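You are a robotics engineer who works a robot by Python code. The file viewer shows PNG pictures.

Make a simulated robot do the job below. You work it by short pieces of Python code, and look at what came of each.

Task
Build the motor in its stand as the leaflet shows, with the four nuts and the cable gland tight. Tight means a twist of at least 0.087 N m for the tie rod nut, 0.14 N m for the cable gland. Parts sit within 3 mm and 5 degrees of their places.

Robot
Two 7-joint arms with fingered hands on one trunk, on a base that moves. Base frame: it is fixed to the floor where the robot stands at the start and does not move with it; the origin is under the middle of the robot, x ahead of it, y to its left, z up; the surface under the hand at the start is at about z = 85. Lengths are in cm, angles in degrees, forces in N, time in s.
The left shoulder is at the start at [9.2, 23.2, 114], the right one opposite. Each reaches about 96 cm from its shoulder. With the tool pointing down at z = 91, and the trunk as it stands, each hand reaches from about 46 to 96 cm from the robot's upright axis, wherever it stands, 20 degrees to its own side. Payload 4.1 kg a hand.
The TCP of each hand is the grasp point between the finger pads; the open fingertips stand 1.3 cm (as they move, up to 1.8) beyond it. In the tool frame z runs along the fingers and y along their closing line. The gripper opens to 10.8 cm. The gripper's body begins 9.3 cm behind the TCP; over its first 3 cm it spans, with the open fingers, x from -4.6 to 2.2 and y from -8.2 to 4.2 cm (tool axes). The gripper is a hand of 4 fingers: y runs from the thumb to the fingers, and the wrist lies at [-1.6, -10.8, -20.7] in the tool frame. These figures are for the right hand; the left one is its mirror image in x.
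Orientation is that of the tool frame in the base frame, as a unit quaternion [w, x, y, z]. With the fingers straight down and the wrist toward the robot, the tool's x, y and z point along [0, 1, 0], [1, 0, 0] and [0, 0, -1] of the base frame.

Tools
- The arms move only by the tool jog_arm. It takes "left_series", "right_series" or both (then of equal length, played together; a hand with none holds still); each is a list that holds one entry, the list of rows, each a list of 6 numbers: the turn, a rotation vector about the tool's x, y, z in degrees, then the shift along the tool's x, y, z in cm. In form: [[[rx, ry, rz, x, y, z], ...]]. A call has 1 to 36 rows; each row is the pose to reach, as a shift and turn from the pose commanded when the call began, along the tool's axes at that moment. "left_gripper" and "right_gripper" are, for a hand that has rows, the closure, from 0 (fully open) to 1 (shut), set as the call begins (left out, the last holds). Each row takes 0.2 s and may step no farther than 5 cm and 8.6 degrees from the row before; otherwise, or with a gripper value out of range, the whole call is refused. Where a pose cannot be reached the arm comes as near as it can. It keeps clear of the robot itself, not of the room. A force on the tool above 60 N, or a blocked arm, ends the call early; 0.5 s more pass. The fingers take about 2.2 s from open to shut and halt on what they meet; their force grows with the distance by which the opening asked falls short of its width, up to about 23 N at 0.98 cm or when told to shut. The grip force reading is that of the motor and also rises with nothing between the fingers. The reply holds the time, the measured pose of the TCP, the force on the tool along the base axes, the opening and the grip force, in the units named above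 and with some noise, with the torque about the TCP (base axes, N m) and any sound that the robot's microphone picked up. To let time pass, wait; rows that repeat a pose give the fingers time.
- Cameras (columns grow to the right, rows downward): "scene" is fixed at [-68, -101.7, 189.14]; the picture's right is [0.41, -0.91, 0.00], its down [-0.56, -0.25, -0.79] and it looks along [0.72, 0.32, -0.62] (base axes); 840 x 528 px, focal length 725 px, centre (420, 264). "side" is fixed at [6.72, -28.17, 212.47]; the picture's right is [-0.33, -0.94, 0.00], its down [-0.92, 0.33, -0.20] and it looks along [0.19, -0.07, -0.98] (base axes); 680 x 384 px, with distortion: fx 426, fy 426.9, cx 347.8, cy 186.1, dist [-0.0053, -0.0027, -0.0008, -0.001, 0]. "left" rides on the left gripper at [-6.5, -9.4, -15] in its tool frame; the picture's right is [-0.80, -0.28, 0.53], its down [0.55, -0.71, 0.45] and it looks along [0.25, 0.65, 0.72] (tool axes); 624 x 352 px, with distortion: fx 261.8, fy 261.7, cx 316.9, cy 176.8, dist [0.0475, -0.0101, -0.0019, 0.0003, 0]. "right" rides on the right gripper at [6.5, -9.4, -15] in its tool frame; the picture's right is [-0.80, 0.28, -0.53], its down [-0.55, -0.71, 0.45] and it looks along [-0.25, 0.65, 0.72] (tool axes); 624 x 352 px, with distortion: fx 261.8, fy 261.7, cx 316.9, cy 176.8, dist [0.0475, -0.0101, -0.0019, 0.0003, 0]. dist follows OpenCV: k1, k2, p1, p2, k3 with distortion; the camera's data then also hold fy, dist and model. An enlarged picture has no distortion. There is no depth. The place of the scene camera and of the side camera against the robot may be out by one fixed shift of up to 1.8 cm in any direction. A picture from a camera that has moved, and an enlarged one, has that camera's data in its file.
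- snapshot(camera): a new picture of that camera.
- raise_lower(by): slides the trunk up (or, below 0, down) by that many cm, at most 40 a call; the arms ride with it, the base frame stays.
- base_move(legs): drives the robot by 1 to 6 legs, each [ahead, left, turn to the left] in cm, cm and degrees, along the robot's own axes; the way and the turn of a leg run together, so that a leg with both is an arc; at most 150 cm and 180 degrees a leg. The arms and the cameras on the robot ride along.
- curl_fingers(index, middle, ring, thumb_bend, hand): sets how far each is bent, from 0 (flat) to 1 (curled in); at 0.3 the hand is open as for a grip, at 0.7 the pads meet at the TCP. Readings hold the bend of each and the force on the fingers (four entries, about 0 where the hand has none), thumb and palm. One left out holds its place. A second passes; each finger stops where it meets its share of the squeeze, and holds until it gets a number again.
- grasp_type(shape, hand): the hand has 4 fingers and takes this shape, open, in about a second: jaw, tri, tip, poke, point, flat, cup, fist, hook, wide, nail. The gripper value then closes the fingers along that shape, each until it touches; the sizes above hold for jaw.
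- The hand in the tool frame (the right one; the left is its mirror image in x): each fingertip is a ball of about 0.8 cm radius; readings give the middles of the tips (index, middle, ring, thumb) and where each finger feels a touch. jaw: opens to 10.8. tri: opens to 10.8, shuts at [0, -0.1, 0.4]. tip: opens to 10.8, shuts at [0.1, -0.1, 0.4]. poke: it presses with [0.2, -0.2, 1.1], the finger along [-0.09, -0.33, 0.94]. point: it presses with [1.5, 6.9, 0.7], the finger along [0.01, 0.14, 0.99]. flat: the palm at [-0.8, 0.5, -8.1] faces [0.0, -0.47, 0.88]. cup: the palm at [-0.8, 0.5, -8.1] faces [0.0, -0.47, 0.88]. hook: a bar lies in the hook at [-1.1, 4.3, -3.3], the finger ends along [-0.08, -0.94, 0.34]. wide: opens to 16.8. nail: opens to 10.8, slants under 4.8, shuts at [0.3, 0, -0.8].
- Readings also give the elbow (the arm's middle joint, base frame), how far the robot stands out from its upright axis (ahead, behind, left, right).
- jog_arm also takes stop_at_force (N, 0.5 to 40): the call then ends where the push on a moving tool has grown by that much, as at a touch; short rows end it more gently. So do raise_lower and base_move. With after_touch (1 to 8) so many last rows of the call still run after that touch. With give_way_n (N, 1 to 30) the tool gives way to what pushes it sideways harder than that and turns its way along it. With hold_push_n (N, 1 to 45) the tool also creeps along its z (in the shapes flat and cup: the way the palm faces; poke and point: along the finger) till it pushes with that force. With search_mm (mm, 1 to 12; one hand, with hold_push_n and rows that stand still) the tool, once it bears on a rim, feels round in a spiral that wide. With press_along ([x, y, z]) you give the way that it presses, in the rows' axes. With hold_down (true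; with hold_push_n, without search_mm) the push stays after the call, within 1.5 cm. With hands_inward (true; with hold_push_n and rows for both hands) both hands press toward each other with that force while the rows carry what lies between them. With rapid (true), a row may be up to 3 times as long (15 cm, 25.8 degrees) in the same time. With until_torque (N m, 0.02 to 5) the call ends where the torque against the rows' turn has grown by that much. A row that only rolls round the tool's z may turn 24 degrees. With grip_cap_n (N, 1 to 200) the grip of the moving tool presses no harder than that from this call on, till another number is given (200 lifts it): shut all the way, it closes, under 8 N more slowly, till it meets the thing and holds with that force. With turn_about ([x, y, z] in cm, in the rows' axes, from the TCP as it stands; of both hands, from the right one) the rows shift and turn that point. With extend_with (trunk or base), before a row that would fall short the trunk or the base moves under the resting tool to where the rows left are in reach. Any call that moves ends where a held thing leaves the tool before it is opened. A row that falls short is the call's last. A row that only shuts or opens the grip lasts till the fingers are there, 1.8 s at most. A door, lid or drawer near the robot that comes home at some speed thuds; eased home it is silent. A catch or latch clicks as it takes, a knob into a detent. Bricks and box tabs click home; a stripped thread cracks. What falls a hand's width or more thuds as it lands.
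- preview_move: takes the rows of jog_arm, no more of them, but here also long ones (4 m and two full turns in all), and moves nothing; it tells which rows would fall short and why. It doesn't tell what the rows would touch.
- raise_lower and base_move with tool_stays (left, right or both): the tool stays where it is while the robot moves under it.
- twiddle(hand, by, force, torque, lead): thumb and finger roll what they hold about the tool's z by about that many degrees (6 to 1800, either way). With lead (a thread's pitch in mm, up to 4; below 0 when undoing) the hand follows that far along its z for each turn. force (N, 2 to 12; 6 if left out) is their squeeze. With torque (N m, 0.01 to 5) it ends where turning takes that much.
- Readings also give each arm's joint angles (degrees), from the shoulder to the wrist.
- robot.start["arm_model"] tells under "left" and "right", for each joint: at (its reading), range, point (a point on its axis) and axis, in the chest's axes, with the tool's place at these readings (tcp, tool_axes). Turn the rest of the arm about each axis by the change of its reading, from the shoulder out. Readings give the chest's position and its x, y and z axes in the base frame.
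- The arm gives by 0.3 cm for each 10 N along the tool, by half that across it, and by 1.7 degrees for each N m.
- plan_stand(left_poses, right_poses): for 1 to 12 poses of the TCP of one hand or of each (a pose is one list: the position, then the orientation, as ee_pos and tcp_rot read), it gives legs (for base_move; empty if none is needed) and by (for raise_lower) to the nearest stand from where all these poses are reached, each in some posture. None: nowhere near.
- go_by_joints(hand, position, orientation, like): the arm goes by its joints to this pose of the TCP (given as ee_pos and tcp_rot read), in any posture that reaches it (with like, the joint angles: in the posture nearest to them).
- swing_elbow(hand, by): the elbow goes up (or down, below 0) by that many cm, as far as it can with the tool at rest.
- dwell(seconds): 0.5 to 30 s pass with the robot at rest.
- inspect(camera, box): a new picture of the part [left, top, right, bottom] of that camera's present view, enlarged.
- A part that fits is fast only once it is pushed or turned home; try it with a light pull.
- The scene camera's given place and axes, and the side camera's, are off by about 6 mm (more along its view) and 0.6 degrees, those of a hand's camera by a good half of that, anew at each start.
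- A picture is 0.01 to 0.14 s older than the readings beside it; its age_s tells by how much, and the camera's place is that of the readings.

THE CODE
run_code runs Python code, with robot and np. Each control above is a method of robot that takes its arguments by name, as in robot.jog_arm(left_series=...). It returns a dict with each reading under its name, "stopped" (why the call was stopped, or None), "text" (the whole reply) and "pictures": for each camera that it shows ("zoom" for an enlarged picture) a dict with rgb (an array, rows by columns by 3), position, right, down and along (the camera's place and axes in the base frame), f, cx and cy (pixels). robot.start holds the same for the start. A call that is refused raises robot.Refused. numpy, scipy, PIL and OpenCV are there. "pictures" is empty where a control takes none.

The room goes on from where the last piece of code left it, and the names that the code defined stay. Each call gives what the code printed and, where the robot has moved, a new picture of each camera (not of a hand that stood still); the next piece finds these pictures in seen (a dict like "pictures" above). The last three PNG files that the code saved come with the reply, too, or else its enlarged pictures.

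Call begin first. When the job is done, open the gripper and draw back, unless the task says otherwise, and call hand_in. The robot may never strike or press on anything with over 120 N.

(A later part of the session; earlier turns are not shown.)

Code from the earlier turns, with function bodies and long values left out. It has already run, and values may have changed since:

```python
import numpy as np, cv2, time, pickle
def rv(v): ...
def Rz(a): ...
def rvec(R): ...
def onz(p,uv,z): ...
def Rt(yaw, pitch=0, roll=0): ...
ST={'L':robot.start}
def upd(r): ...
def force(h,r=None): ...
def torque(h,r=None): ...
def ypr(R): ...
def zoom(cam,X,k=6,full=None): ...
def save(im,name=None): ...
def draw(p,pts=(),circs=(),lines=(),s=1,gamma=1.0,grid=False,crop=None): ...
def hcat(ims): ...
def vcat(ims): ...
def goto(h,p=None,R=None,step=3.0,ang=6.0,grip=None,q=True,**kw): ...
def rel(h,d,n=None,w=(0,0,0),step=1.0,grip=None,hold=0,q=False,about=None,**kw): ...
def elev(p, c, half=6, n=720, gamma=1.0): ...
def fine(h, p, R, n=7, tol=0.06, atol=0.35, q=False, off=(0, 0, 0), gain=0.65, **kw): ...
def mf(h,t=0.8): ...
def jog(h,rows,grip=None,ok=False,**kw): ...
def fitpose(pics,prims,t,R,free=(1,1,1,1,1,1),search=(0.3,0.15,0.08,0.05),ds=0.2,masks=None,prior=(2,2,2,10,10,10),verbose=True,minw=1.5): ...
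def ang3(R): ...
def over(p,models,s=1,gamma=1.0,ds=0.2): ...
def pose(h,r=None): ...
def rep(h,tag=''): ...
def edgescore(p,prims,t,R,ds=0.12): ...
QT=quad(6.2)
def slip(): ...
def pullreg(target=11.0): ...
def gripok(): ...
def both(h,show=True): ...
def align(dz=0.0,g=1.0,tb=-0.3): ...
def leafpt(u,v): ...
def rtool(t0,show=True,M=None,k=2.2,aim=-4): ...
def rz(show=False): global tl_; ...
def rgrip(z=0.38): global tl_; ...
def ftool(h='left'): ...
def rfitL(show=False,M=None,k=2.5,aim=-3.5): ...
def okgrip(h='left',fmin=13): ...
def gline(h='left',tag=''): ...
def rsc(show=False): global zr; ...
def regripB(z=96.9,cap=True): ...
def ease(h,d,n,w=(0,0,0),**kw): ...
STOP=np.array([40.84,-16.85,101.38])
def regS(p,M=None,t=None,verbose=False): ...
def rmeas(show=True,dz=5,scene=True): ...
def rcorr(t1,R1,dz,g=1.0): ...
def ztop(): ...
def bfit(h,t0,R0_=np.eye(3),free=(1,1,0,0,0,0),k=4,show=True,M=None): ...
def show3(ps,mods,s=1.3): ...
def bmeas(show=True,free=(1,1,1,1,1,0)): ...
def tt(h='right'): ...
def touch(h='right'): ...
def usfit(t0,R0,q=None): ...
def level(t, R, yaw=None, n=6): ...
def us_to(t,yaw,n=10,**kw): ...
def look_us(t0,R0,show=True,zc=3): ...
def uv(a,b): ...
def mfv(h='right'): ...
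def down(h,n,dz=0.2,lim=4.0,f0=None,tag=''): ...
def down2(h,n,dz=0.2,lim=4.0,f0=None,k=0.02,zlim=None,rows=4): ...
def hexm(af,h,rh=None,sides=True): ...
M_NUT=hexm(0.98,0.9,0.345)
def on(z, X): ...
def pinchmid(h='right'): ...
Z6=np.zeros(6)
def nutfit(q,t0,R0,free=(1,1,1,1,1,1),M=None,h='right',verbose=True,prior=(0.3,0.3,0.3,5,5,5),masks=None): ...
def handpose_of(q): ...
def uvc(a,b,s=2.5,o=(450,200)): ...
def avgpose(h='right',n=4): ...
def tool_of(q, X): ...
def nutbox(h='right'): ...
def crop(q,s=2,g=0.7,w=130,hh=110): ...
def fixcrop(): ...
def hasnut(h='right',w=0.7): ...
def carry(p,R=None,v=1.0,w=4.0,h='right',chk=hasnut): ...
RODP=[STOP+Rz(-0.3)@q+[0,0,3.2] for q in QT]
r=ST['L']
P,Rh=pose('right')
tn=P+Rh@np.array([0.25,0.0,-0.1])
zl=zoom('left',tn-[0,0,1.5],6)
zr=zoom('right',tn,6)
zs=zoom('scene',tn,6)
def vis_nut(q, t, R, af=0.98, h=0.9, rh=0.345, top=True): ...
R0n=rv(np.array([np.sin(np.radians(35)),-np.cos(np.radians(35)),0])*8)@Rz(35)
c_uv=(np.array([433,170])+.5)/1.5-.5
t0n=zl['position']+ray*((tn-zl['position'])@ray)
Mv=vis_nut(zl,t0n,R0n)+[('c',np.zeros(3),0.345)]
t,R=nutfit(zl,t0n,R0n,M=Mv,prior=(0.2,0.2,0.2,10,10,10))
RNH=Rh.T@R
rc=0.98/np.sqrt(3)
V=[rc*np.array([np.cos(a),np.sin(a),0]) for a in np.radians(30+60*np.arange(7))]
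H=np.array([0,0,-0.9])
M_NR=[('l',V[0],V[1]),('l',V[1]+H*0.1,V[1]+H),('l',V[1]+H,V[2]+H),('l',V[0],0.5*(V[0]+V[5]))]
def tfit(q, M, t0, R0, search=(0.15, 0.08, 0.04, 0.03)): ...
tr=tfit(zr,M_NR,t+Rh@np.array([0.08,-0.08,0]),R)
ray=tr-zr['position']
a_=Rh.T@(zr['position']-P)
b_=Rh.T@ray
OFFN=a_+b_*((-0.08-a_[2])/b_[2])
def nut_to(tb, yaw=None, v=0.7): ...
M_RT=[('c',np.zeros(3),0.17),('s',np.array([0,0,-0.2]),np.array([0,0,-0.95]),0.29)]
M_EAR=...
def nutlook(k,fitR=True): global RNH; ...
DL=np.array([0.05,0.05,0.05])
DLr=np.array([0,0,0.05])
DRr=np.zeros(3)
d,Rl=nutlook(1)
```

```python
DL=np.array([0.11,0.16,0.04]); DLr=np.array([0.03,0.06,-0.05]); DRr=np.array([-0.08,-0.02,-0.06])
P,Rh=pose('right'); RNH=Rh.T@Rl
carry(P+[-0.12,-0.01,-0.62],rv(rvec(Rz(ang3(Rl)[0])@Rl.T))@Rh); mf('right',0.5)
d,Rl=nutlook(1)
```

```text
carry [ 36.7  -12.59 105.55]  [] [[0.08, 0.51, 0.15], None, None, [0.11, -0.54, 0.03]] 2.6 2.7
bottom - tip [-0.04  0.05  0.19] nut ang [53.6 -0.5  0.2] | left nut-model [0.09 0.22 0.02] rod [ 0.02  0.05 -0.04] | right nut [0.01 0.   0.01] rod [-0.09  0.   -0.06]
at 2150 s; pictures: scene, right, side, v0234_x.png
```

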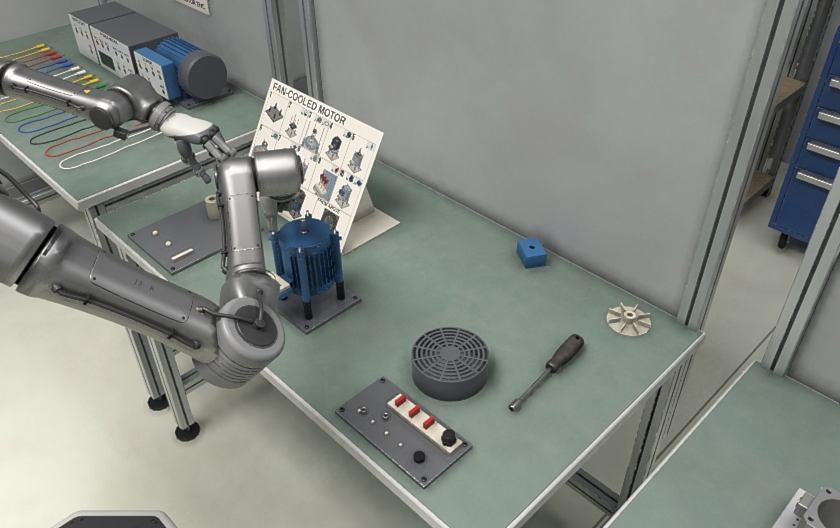

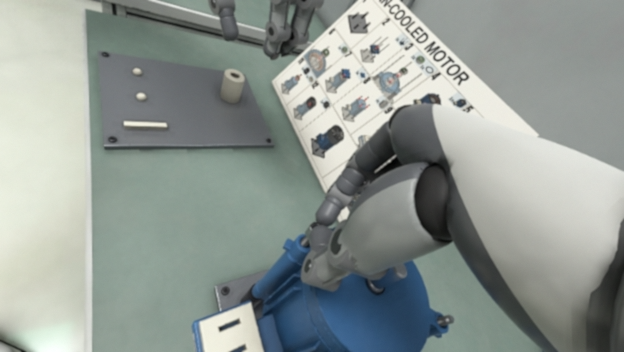

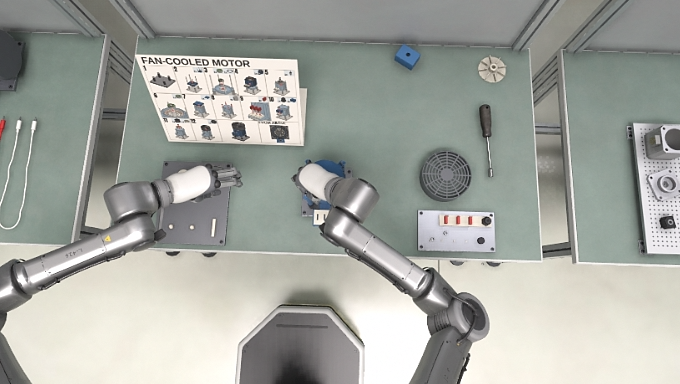

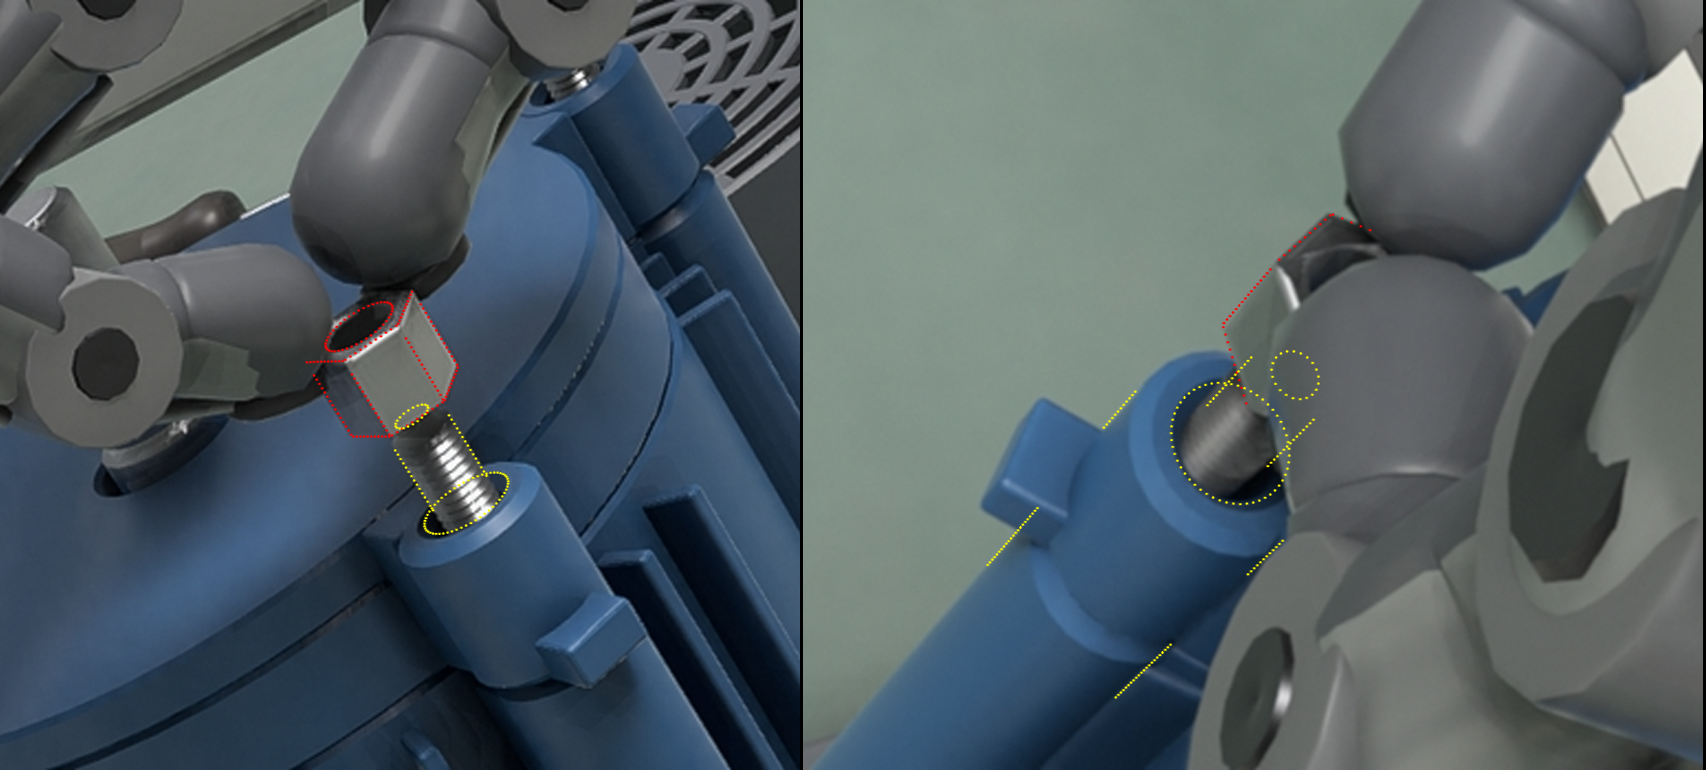

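```python
mf('right',1); f0=mfv()
down2('right',7,0.1,3,f0,k=0.0,zlim=1.0)
print(touch())
d,Rl=nutlook(1)
```

```text
[ 36.7  -12.59 105.56] dF [0.1 0.3 0.3] T [-0.01 -0.   -0.01] [2.6, 0.0, 0.0, 0.1, 2.7]  []
[ 36.86 -12.61 105.41] dF [-0.1  0.2 -0.6] T [-0.    0.01  0.01] [2.6, 0.0, 0.0, 0.1, 2.7]  []
[ 36.91 -12.53 105.28] dF [ 0.3  0.2 -0.3] T [-0.01 -0.01  0.03] [2.6, 0.0, 0.0, 0.0, 2.7]  []
[ 36.87 -12.73 105.18] dF [-0.   0.1  0.2] T [-0.03  0.01 -0.02] [2.6, 0.1, 0.0, 0.0, 2.7]  []
[ 36.9  -12.55 105.02] dF [-0.5  0.1 -0.1] T [ 0.01  0.01 -0.06] [2.6, 0.0, 0.1, 0.0, 2.8]  []
[ 36.83 -12.57 104.79] dF [-0.2  0.2 -0.3] T [-0.03 -0.    0.02] [2.7, 0.0, 0.0, 0.0, 2.7]  []
[ 36.95 -12.53 104.78] dF [-0.2  0.1 -0.2] T [ 0.03 -0.02  0.  ] [2.7, 0.0, 0.0, 0.0, 2.8]  []
[[0.15, 0.49, 0.11], None, None, [0.1, -0.65, 0.0]]
bottom - tip [ 0.04  0.13 -0.61] nut ang [55.4  2.2 -2. ] | left nut-model [-0.1   0.31  0.15] rod [0.05 0.01 0.08] | right nut [ 0.01 -0.    0.  ] rod [-0.03 -0.01 -0.02]
at 2157 s; pictures: scene, right, side, v0235_x.png
```

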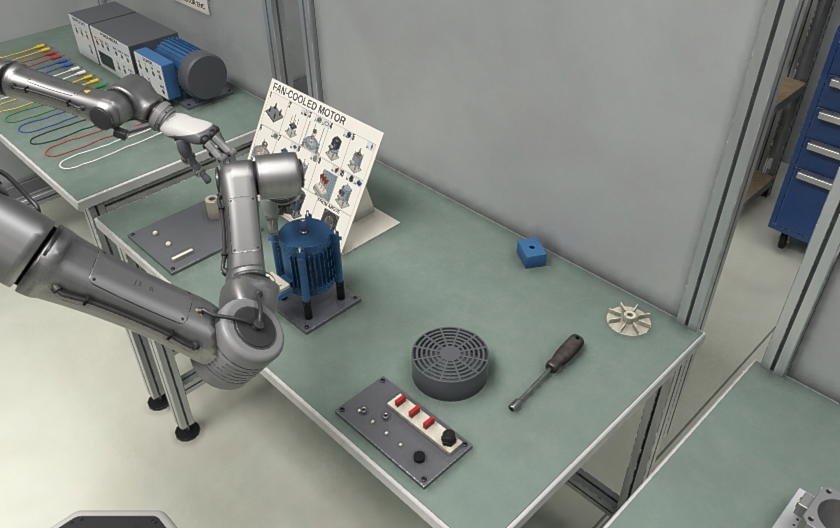

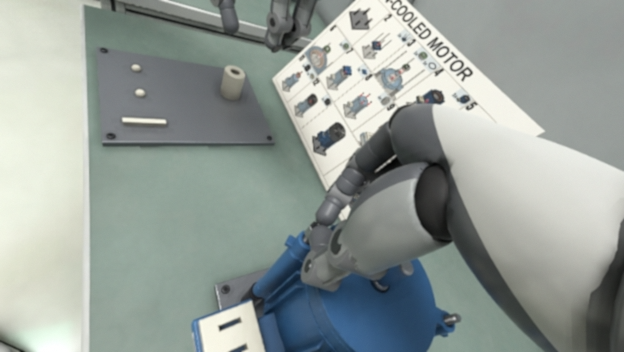

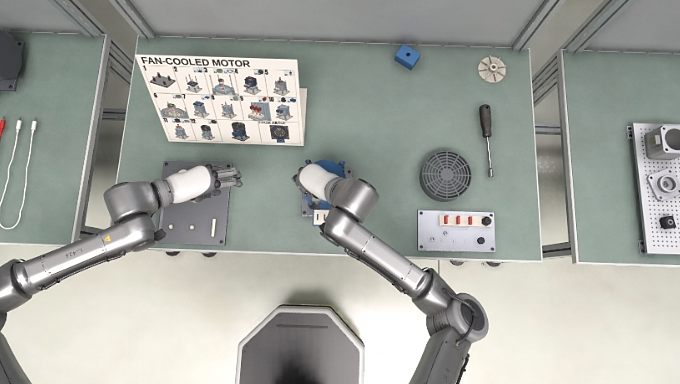

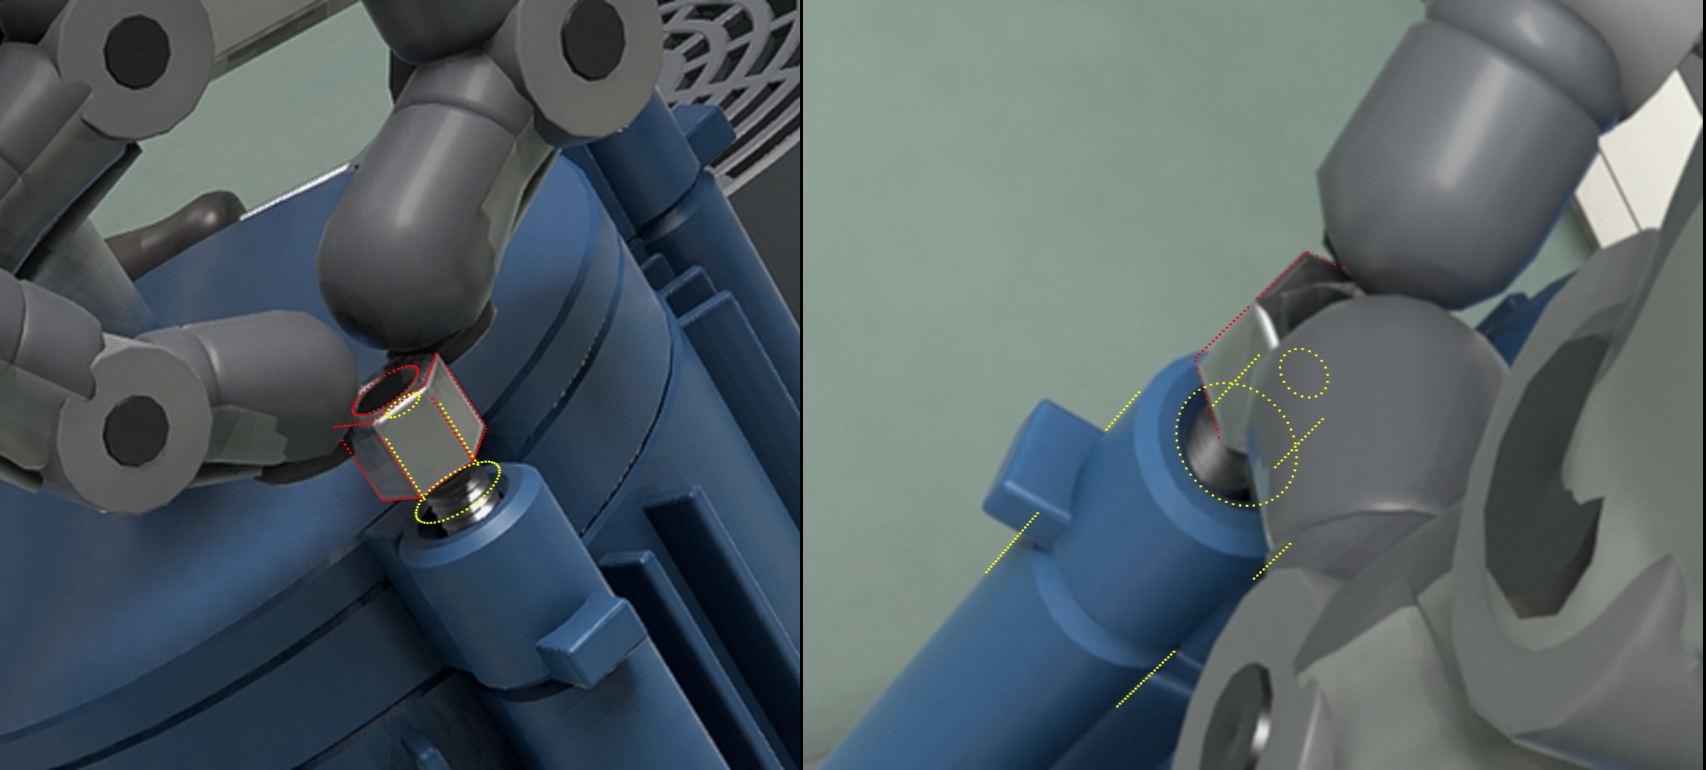

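```python
down2('right',7,0.1,3,f0,k=0.0,zlim=1.2)
print(touch())
def rodview(k,g=0.8,cams=('left','right')):
    ims=[]
    for c in cams:
        z=zoom(c,RODP[k]+[0,0,-0.5],6); ims.append(elev(z,RODP[k]+[0,0,-0.5],2,560,gamma=g) if c!='right' else draw(z,s=1.6,gamma=g)[:,200:800])
    return hcat(ims)
save(rodview(1))
```

```text
[ 36.89 -12.68 104.62] dF [ 0.7 -0.4 -0.1] T [-0.    0.01 -0.03] [2.5, 0.0, 0.0, 0.0, 2.7]  []
[ 36.93 -12.68 104.6 ] dF [-1.1  0.4  1.9] T [0.01 0.01 0.01] [4.2, 0.0, 0.0, 0.0, 3.8]  []
[[0.18, 0.47, 0.06], None, None, [0.14, -0.59, -0.02]]
at 2159 s; pictures: scene, side, v0236_x.png
```

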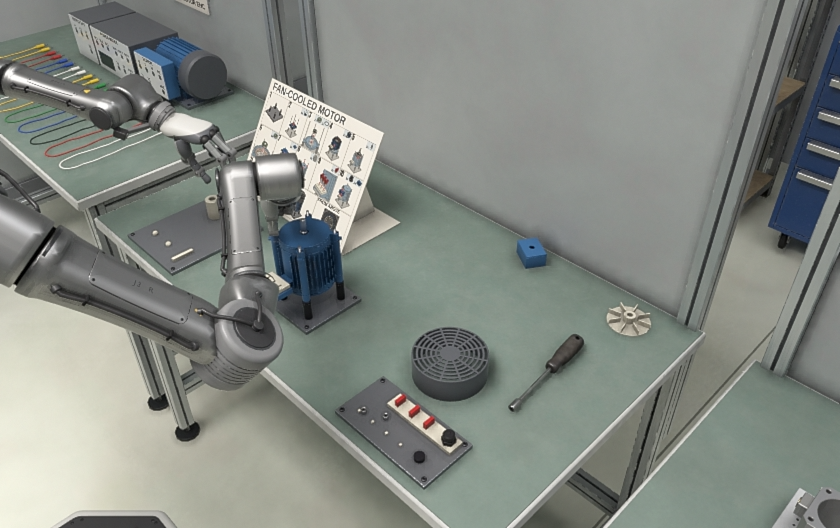

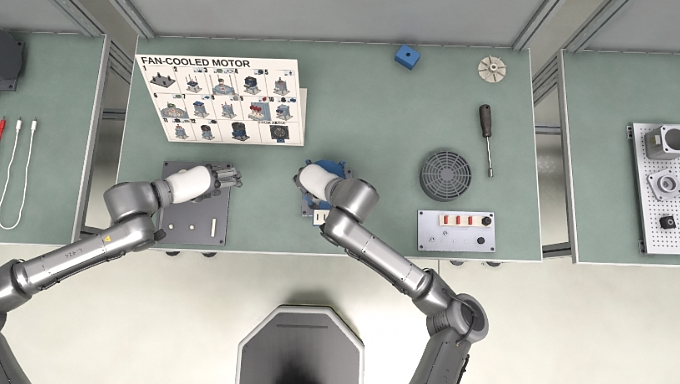

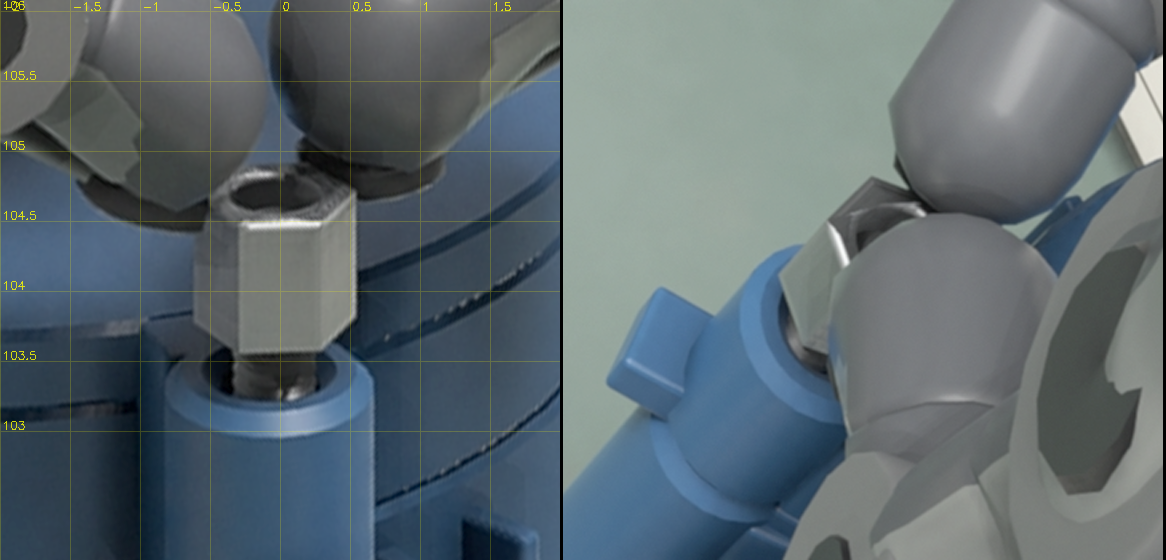

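```python
P,Rh=avgpose(); NT=P+Rh@OFFN; print(NT)
r=jog('right',[Z6]*3,grip=0.78,ok=True); rel('right',(0,0,4.5),step=1.0,q=True)
upd(robot.grasp_type(shape='tip',hand='right')); r=jog('right',[Z6]*2,grip=0.8,grip_cap_n=6); tt()
goto('right',np.array([NT[0],NT[1],107.5]),Rt(53),step=1.5)
zr=zoom('right',NT,5); zl=zoom('left',NT,6)
Mv=vis_nut(zr,NT,Rz(55))+[('c',np.zeros(3),0.345)]
t,R=nutfit(zr,NT,Rz(55),free=(1,1,0,0,0,1),M=Mv)
Mv2=vis_nut(zl,NT,Rz(55))+[('c',np.zeros(3),0.345)]
t2,R2=nutfit(zl,NT+[0,0,.05],Rz(55),M=Mv2)
save(hcat([over(zr,[(Mv,t,R)],ds=0.05,s=1.5),over(zl,[(Mv2,t2,R2)],ds=0.05,s=1.5)]))
```

```text
[ 36.529 -12.498 104.744]
tip 2.18 [[-0.02, 1.85, 0.51], [-0.98, -0.45, -5.14], [-2.75, -0.67, -6.02], [-0.11, -1.97, 0.33]] [0.61, 0.93, 0.95, 0.61]
fit t [ 36.49 -12.54 104.74] yaw/tilt [43.68  0.    0.  ] inliers 107/214
fit t [ 36.37 -12.13 104.85] yaw/tilt [55.54  2.86 -3.76] inliers 194/214
at 2168 s; pictures: scene, right, side, v0237_x.png
```

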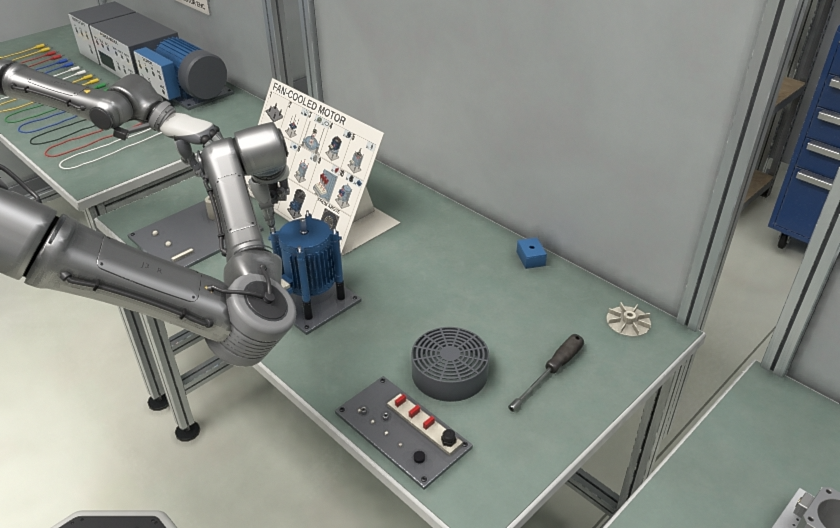

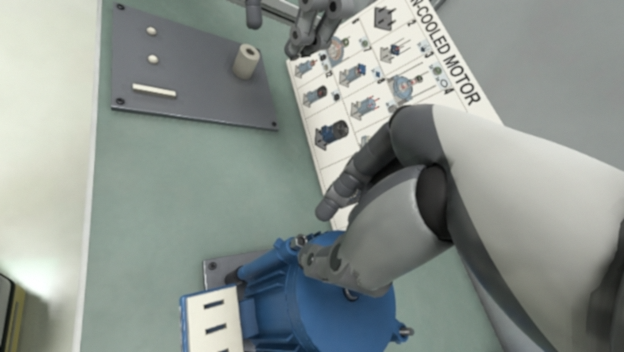

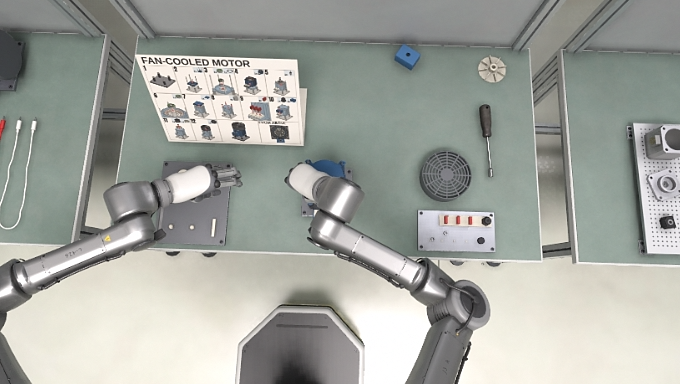

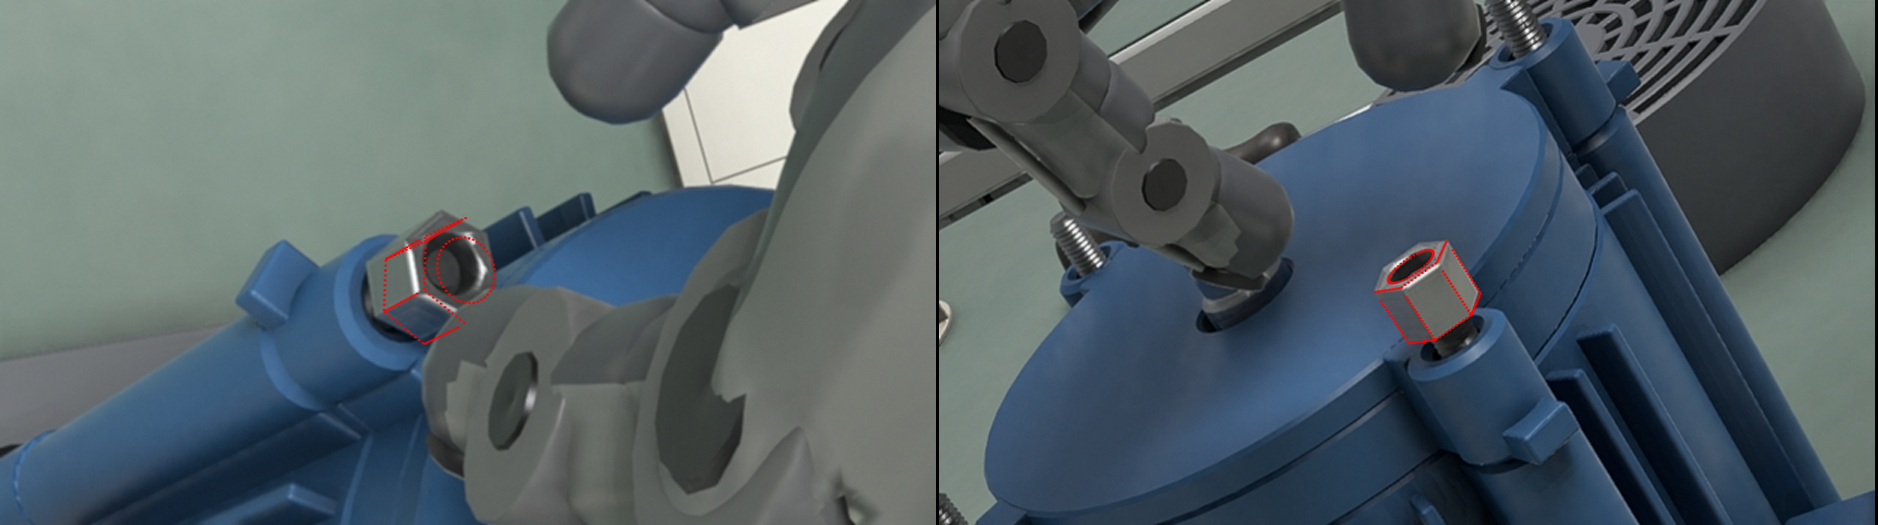

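```python
t,R=nutfit(zr,np.array([36.38,-12.42,104.7]),Rz(55),free=(1,1,0,0,0,1),M=Mv)
im0=over(zr,[(Mv,t,R)],ds=0.05,s=1.5)[:,200:750]
Rg=Rt(52); OFFT=np.array([0.02,-0.05,0])
tg=np.array([t[0],t[1],104.72])-Rg@OFFT
goto('right',tg,Rg,step=0.8); fine('right',tg,Rg,q=True); rep('right')
r=jog('right',[Z6]*6,grip=1.0,grip_cap_n=5,ok=True); gline('right'); print(touch(),r['right_gripper_width'])
im1=rodview(1)
r=upd(robot.twiddle(hand='right',by=180,force=5,lead=1.0,torque=0.06)); print(r['text'][:1500])
im2=rodview(1)
save(vcat([hcat([im0,im1]),im2]))
```

```text
fit t [ 36.34 -12.45 104.7 ] yaw/tilt [57.07  0.    0.  ] inliers 195/214
 R [ 36.26 -12.54 104.71] [51.9  0.   0.2] F [ 0.6 -0.1  0.1] T [-0.03  0.03  0.  ] ff [0.0, 0.0, 0.0, 0.0, 0.0, 0.0] w 2.12 t 2173.3 
 Ftool [-0.1  1.5 -0. ] [5.4, 0.0, 0.0, 0.0, 3.2, 0.0] [[0.13, 0.94, 0.48], [-0.86, -0.35, -5.79], [0.19, -1.23, 0.27]] g 4.9 
[[0.05, 0.49, 0.49], None, None, [0.08, -0.48, 0.33]] 0.67
clock: 2197.0
left_ee_pos: [37.2, -6.45, 107.99]
left_tcp_rot: [0.19, 0.98, 0.062, 0.013]
left_wrist_force: [0.1, -0.3, 0.5]
left_mean force: [-0.03, 0.0, -0.1]
left_torque: [0.0, 0.0, 0.02]
left_gripper_width: 4.66
left_grip_force: 0.1
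left_shape: tri
left_bend: [0.52, 0.52, 0.95, 0.54]
left_finger forces: [0.0, 0.0, 0.1, 0.1, 0.0, 0.0]
left_fingertips: [[-1.05, 3.27, 0.33], [0.88, 3.2, 0.4], [2.67, -0.72, -6.01], [0.26, -3.29, 0.38]]
left_joint angles: [44.2, 61.2, -63.8, 115.3, 65.5, -21.2, 0.6]
left_elbow: [22.59, 42.41, 130.23]
right_ee_pos: [29.8, -24.74, 104.69]
right_tcp_rot: [0.001, 0.86, 0.511, -0.004]
right_wrist_force: [0.1, -0.4, 0.7]
right_mean force: [0.06, -0.57, 0.15]
right_torque: [0.01, 0.0, -0.01]
right_gripper_width: 3.56
right_grip_force: 0.1
right_shape: tip
right_bend: [0.56, 0.93, 0.95, 0.57]
right_finger forces: [0.0, 0.0, 0.0, 0.0, 0.0, 0.0]
right_fingertips: [[0.0, 2.49, 0.37], [-0.85, -0.39, -5.07], [-2.74, -0.8, -6.04], [-0.2, -2.71, 0.21]]
right_joint angles: [31.5, 16.4, -45.0, 108.8, 1.8, -99.1, 61.0]
right_elbow: [-7.47, -35.92, 111.39]
trunk travel left (down, up): [-92.3, 1.7]
robot x, y, heading: [-24.73, 3.44, -20.8]
stands out: [66.1, 28.9, 60.4, 37.5]
chest position: [-23.96, 3.35, 141.41]
chest axes: [[0.9331, -0.3596, -0.0038], [0.3596, 0.9331, -0.001], [0.0039, -0.0004, 1.0]]
fingers rolled: 180.0
strokes: 2
at 2197 s; pictures: scene, right, side, v0238_x.png
```

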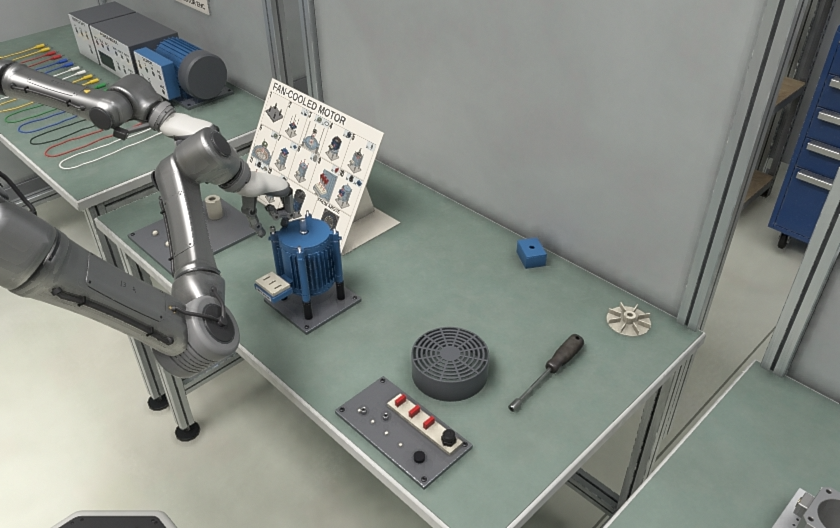

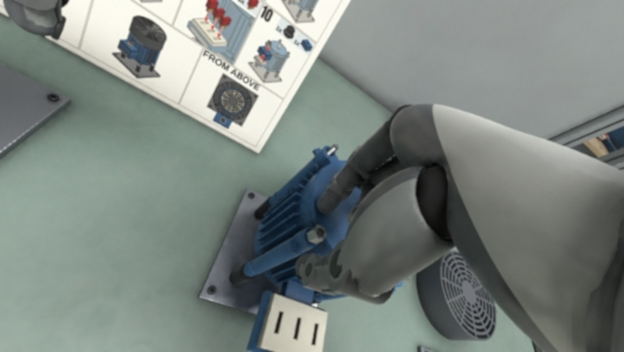

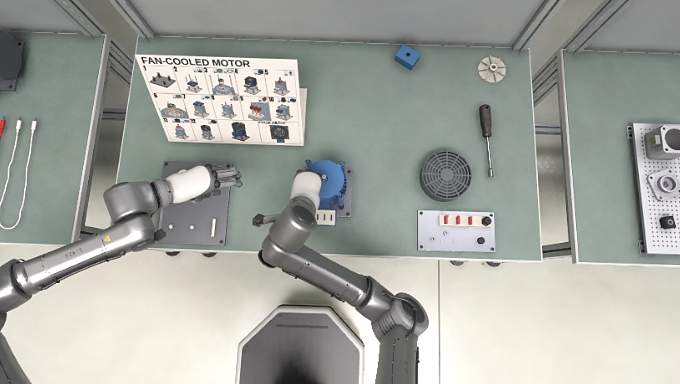

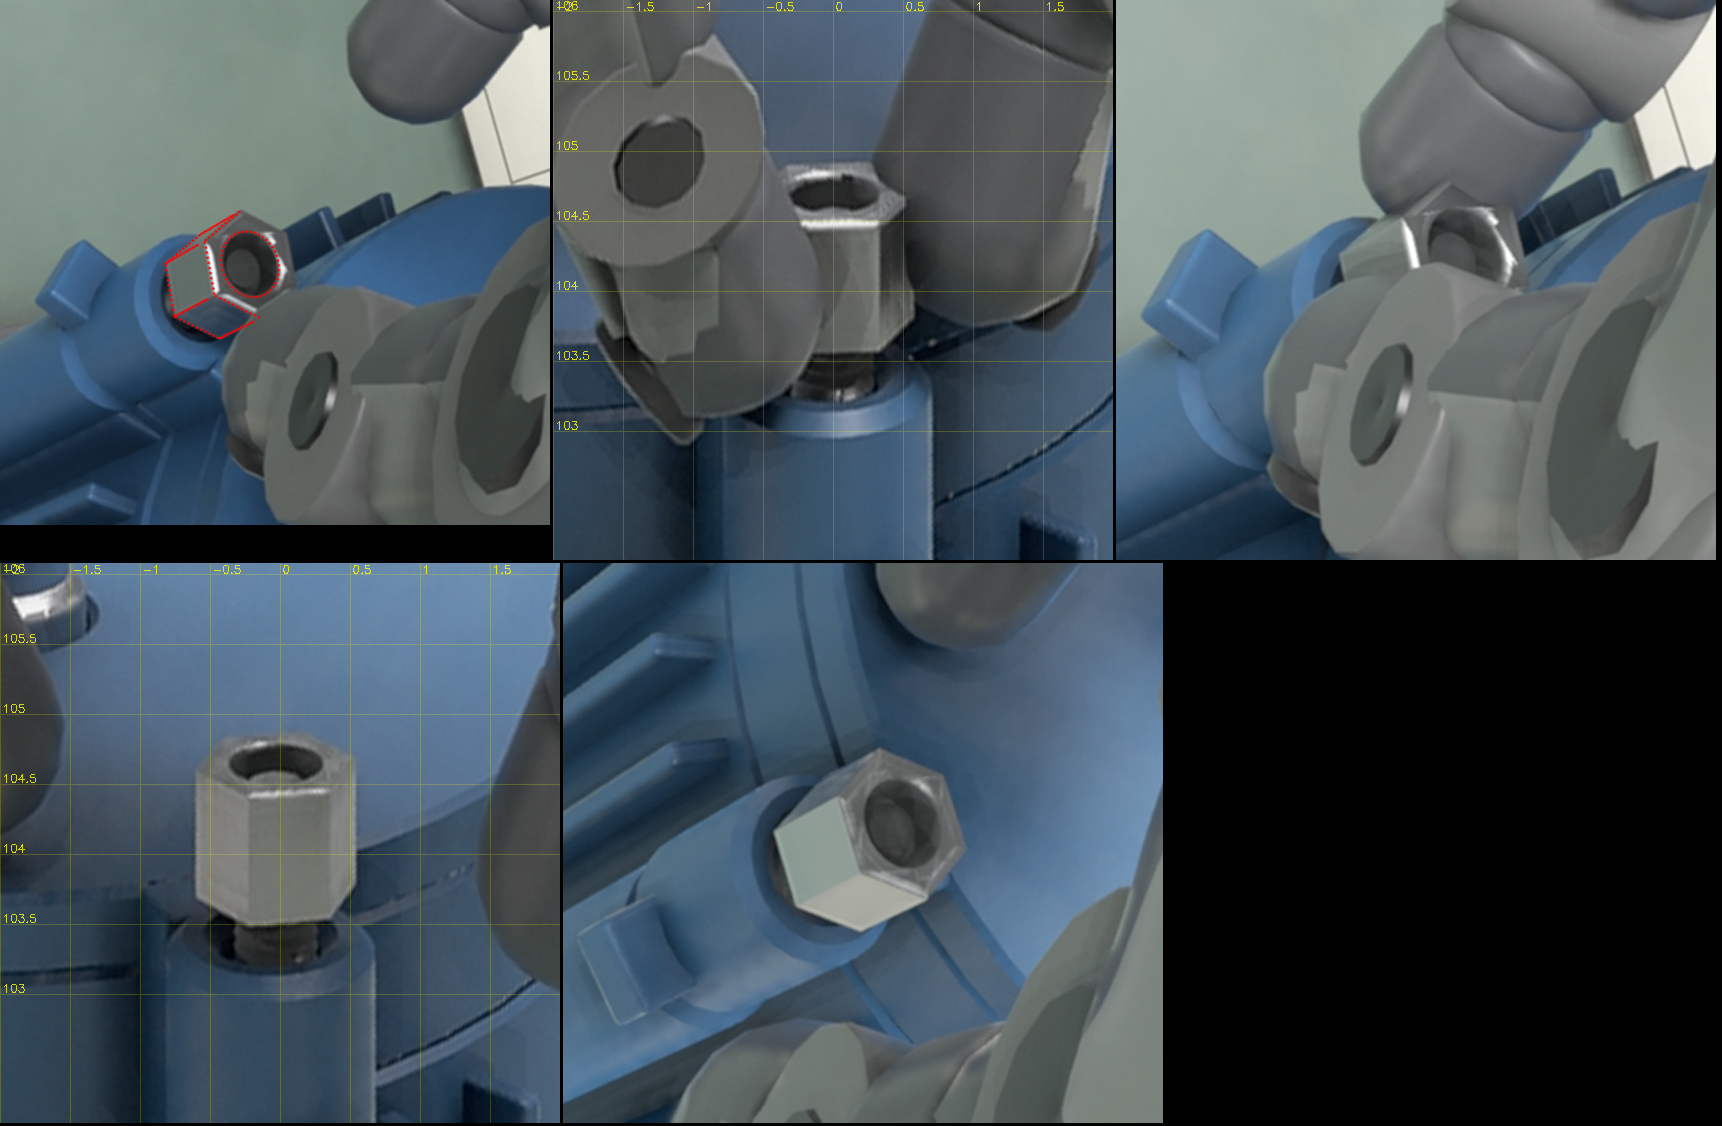

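```python
def nutyaw(q,t0,free=(1,1,1,0,0,1),hole=True,af=0.98,h=0.9,rh=0.345):
    best=None
    for y in range(0,60,10):
        R0=Rz(y); Mv=vis_nut(q,t0,R0,af,h)+([('c',np.zeros(3),rh)] if hole else [])
        t=tfit(q,Mv,t0,R0,search=(0.25,0.12,0.06))
        t,R=fitpose([q],Mv,t,R0,free=free,search=(0.1,0.06,0.04,0.03),ds=0.04,prior=(0.05,0.05,0.05,5,5,10),verbose=False)
        Mv=vis_nut(q,t,R,af,h)+([('c',np.zeros(3),rh)] if hole else []); sc=edgescore(q,Mv,t,R,ds=0.04)
        if best is None or sc>best[0]: best=(sc,t,ang3(R)[0]%60,Mv,R)
    return best
def nutstate(k,t0=None,cam='left',show=False):
    t0=RODP[k]+[0,0.1,0.05] if t0 is None else t0
    q=zoom(cam,t0+[0,0,-0.5],6); sc,t,y,Mv,R=nutyaw(q,t0)
    print('nut',k,cam,np.round(t,2),'yaw',round(y,1),'score',np.round(sc,2))
    return t,y,(over(q,[(Mv,t,R)],ds=0.05,s=1.6)[:,200:800] if show else None)
t,y,im=nutstate(1,show=True); t2,y2,im2=nutstate(1,np.array([36.35,-12.45,104.62]),'right',True)
print(ypr(pose('right')[1]))
save(hcat([im,im2]))
```

```text
nut 1 left [ 36.45 -12.31 104.69] yaw 1.8 score 5.99
nut 1 right [ 36.32 -12.25 104.94] yaw 3.0 score 5.68
[-7.564 -0.136 -0.452]
at 2197 s; pictures: v0239_x.png
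```

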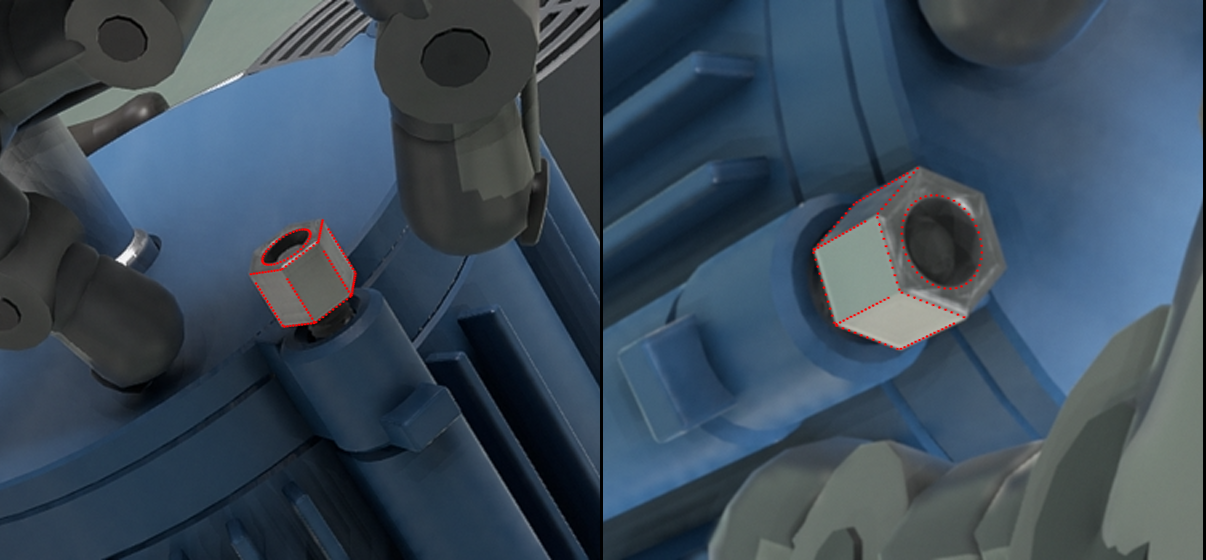

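```python
def roll(h,a,step=12,about=None,dz=0.0,hold=0,**kw):
    n=max(1,int(np.ceil(abs(a)/step))); rows=[[0,0,a*(i+1)/n,0,0,dz*(i+1)/n] for i in range(n)]; rows+=[rows[-1]]*hold
    return jog(h,rows,ok=True,turn_about=list(OFFT if about is None else about),**kw)
def heard(r): return [l for l in r['text'].split('\n') if l.startswith('heard')]
def stroke(h='right',a=60,cap=6,tq=0.05,gopen=0.8,dz=0.017,step=12):
    r=jog(h,[Z6]*4,grip=1.0,grip_cap_n=cap,ok=True); y0=ypr(pose(h)[1])[0]; w=r[h+'_gripper_width']; f=force(h)
    r=roll(h,a,step,dz=dz,until_torque=tq); y1=ypr(pose(h)[1])[0]; stp=r['stopped']
    print('yaw %.0f->%.0f'%(y0,y1),'w',w,r[h+'_gripper_width'],'F0',np.round(f,1),'F',np.round(force(h),1),'Tz %.2f'%torque(h)[2],'z %.2f'%pose(h)[0][2],r[h+'_finger forces'][0],r[h+'_finger forces'][4],stp or '',heard(r))
    return stp,y0,y1
def back(h,y,gopen=0.8):
    r=jog(h,[Z6]*2,grip=gopen,ok=True); y1=ypr(pose(h)[1])[0]
    return roll(h,-(y-y1),20)
RAX={1:np.array([36.36,-12.45])}
def seat(k,y,z,h='right'):
    Rg=Rt(y); tg=np.r_[RAX[k],z]-Rg@OFFT; goto(h,tg,Rg,step=0.8,ang=7); fine(h,tg,Rg,q=True)
r=jog('right',[Z6]*2,grip=0.8); rel('right',(0,0,0.3),q=True); roll('right',-50,15); seat(1,72,104.7)
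for i in range(6):
    stp,y0,y1=stroke()
    if stp: break
    back('right',73)
t,y,im=nutstate(1,show=True)
save(hcat([im,rodview(1)]))
```

```text
yaw 72->12 w 0.34 0.27 F0 [-3.  -0.2 -0.3] F [-1.1  4.3 -0.6] Tz 0.00 z 104.74 4.0 3.8  []
yaw 73->13 w 0.55 0.55 F0 [-1.7 -0.1  0.4] F [ 2.5 -0.   1.2] Tz 0.00 z 104.62 7.5 5.0  []
yaw 73->13 w 0.58 0.77 F0 [0.4 0.6 0. ] F [0.6 6.2 0.5] Tz 0.04 z 104.62 5.8 3.2  []
yaw 73->13 w 0.36 0.31 F0 [-3.   2.5  0. ] F [ 1.9  7.6 -0.8] Tz -0.01 z 104.75 10.1 3.9  []
yaw 73->13 w 0.38 0.37 F0 [-2.4  0.8 -0.1] F [-0.8  4.8  0. ] Tz 0.05 z 104.60 6.7 3.8  []
yaw 73->13 w 0.49 0.33 F0 [-4.1  0.7 -0.3] F [-0.1  7.6  0.4] Tz -0.01 z 104.73 9.6 5.1  []
nut 1 left [ 36.36 -12.55 104.6 ] yaw 46.5 score 6.62
at 2247 s; pictures: scene, right, side, v0240_x.png
```

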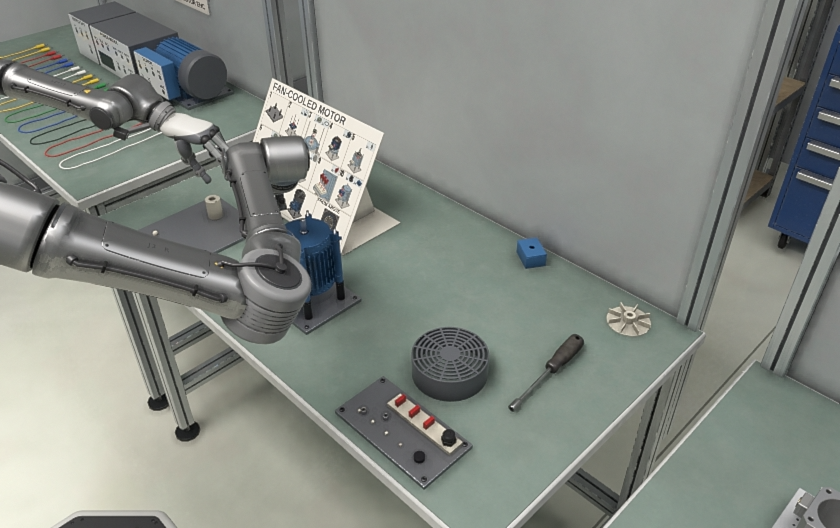

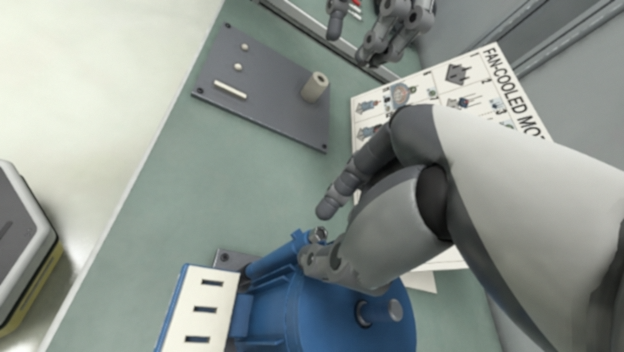

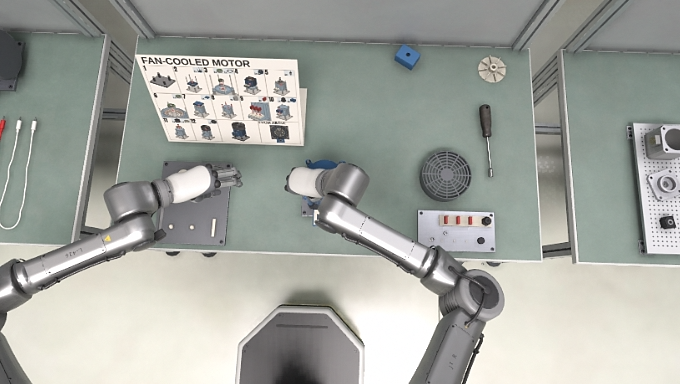

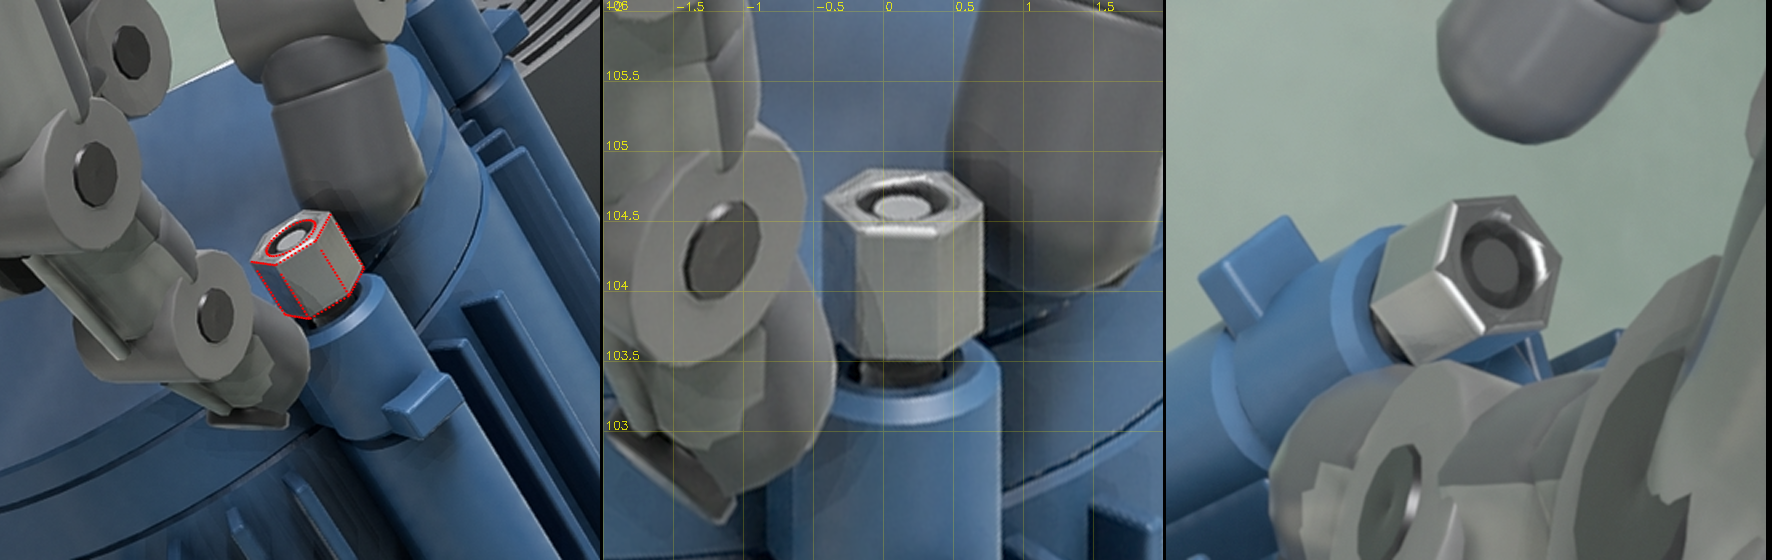

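```python
OFFT=np.array([0.19,-0.07,0])
q=zoom('right',np.r_[RAX[1],104.2],6); sc,t,y,Mv,R=nutyaw(q,np.r_[RAX[1],104.55],free=(1,1,0,0,0,1)); print(t,y)
ray=t-q['position']; t=q['position']+ray*((104.55-q['position'][2])/ray[2]); print(t)
def stroke(h='right',a=60,cap=5,tq=0.05,dz=0.017,step=12):
    r=jog(h,[Z6]*5,grip=1.0,grip_cap_n=cap,ok=True); y0=ypr(pose(h)[1])[0]; w=r[h+'_gripper_width']; f=ftool(h); tc=touch(h)
    r=roll(h,a,step,dz=dz,hold=3,until_torque=tq); y1=ypr(pose(h)[1])[0]; stp=r['stopped']
    print('yaw %.0f->%.0f'%(y0,y1),'w',w,r[h+'_gripper_width'],'Ft0',np.round(f,1),'Ft',np.round(ftool(h),1),'Tz %.2f'%torque(h)[2],'p',np.round(pose(h)[0],2),r[h+'_finger forces'][0],r[h+'_finger forces'][4],tc and (tc[0],tc[3]),stp or '',heard(r))
    return stp,y0,y1
RAX[1]=t[:2]
seat(1,y+0 if y>40 else y+60,104.62)
stp,y0,y1=stroke(a=34); back('right',73)
for i in range(2):
    stp,y0,y1=stroke()
    if stp: break
    back('right',73)
t,y,im=nutstate(1,show=True)
save(hcat([im,rodview(1)]))
```

```text
[ 36.449 -12.475 104.591] 46.96990541480367
[ 36.475 -12.456 104.55 ]
yaw 47->13 w 0.64 0.64 Ft0 [-0.2 -0.4 -0.1] Ft [-0.6 -1.6  0.1] Tz 0.01 p [ 36.66 -12.56 104.66] 3.6 5.1 ([0.1, 0.45, 0.43], [0.02, -0.48, 0.19])  []
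yaw 73->13 w 0.61 0.55 Ft0 [-0.1  0.8 -0.2] Ft [-0.8  1.9 -1.4] Tz -0.02 p [ 36.6  -12.71 104.7 ] 6.5 4.3 ([0.06, 0.36, 0.46], [0.09, -0.5, 0.25])  []
yaw 73->13 w 0.93 0.94 Ft0 [-0.2 -0.2 -0.1] Ft [-0.7  1.7  0. ] Tz 0.03 p [ 36.59 -12.73 104.67] 4.9 2.9 ([0.12, 0.37, 0.44], [0.09, -0.58, 0.31])  []
nut 1 left [ 36.29 -12.44 104.66] yaw 22.6 score 6.41
at 2271 s; pictures: scene, side, v0241_x.png
```

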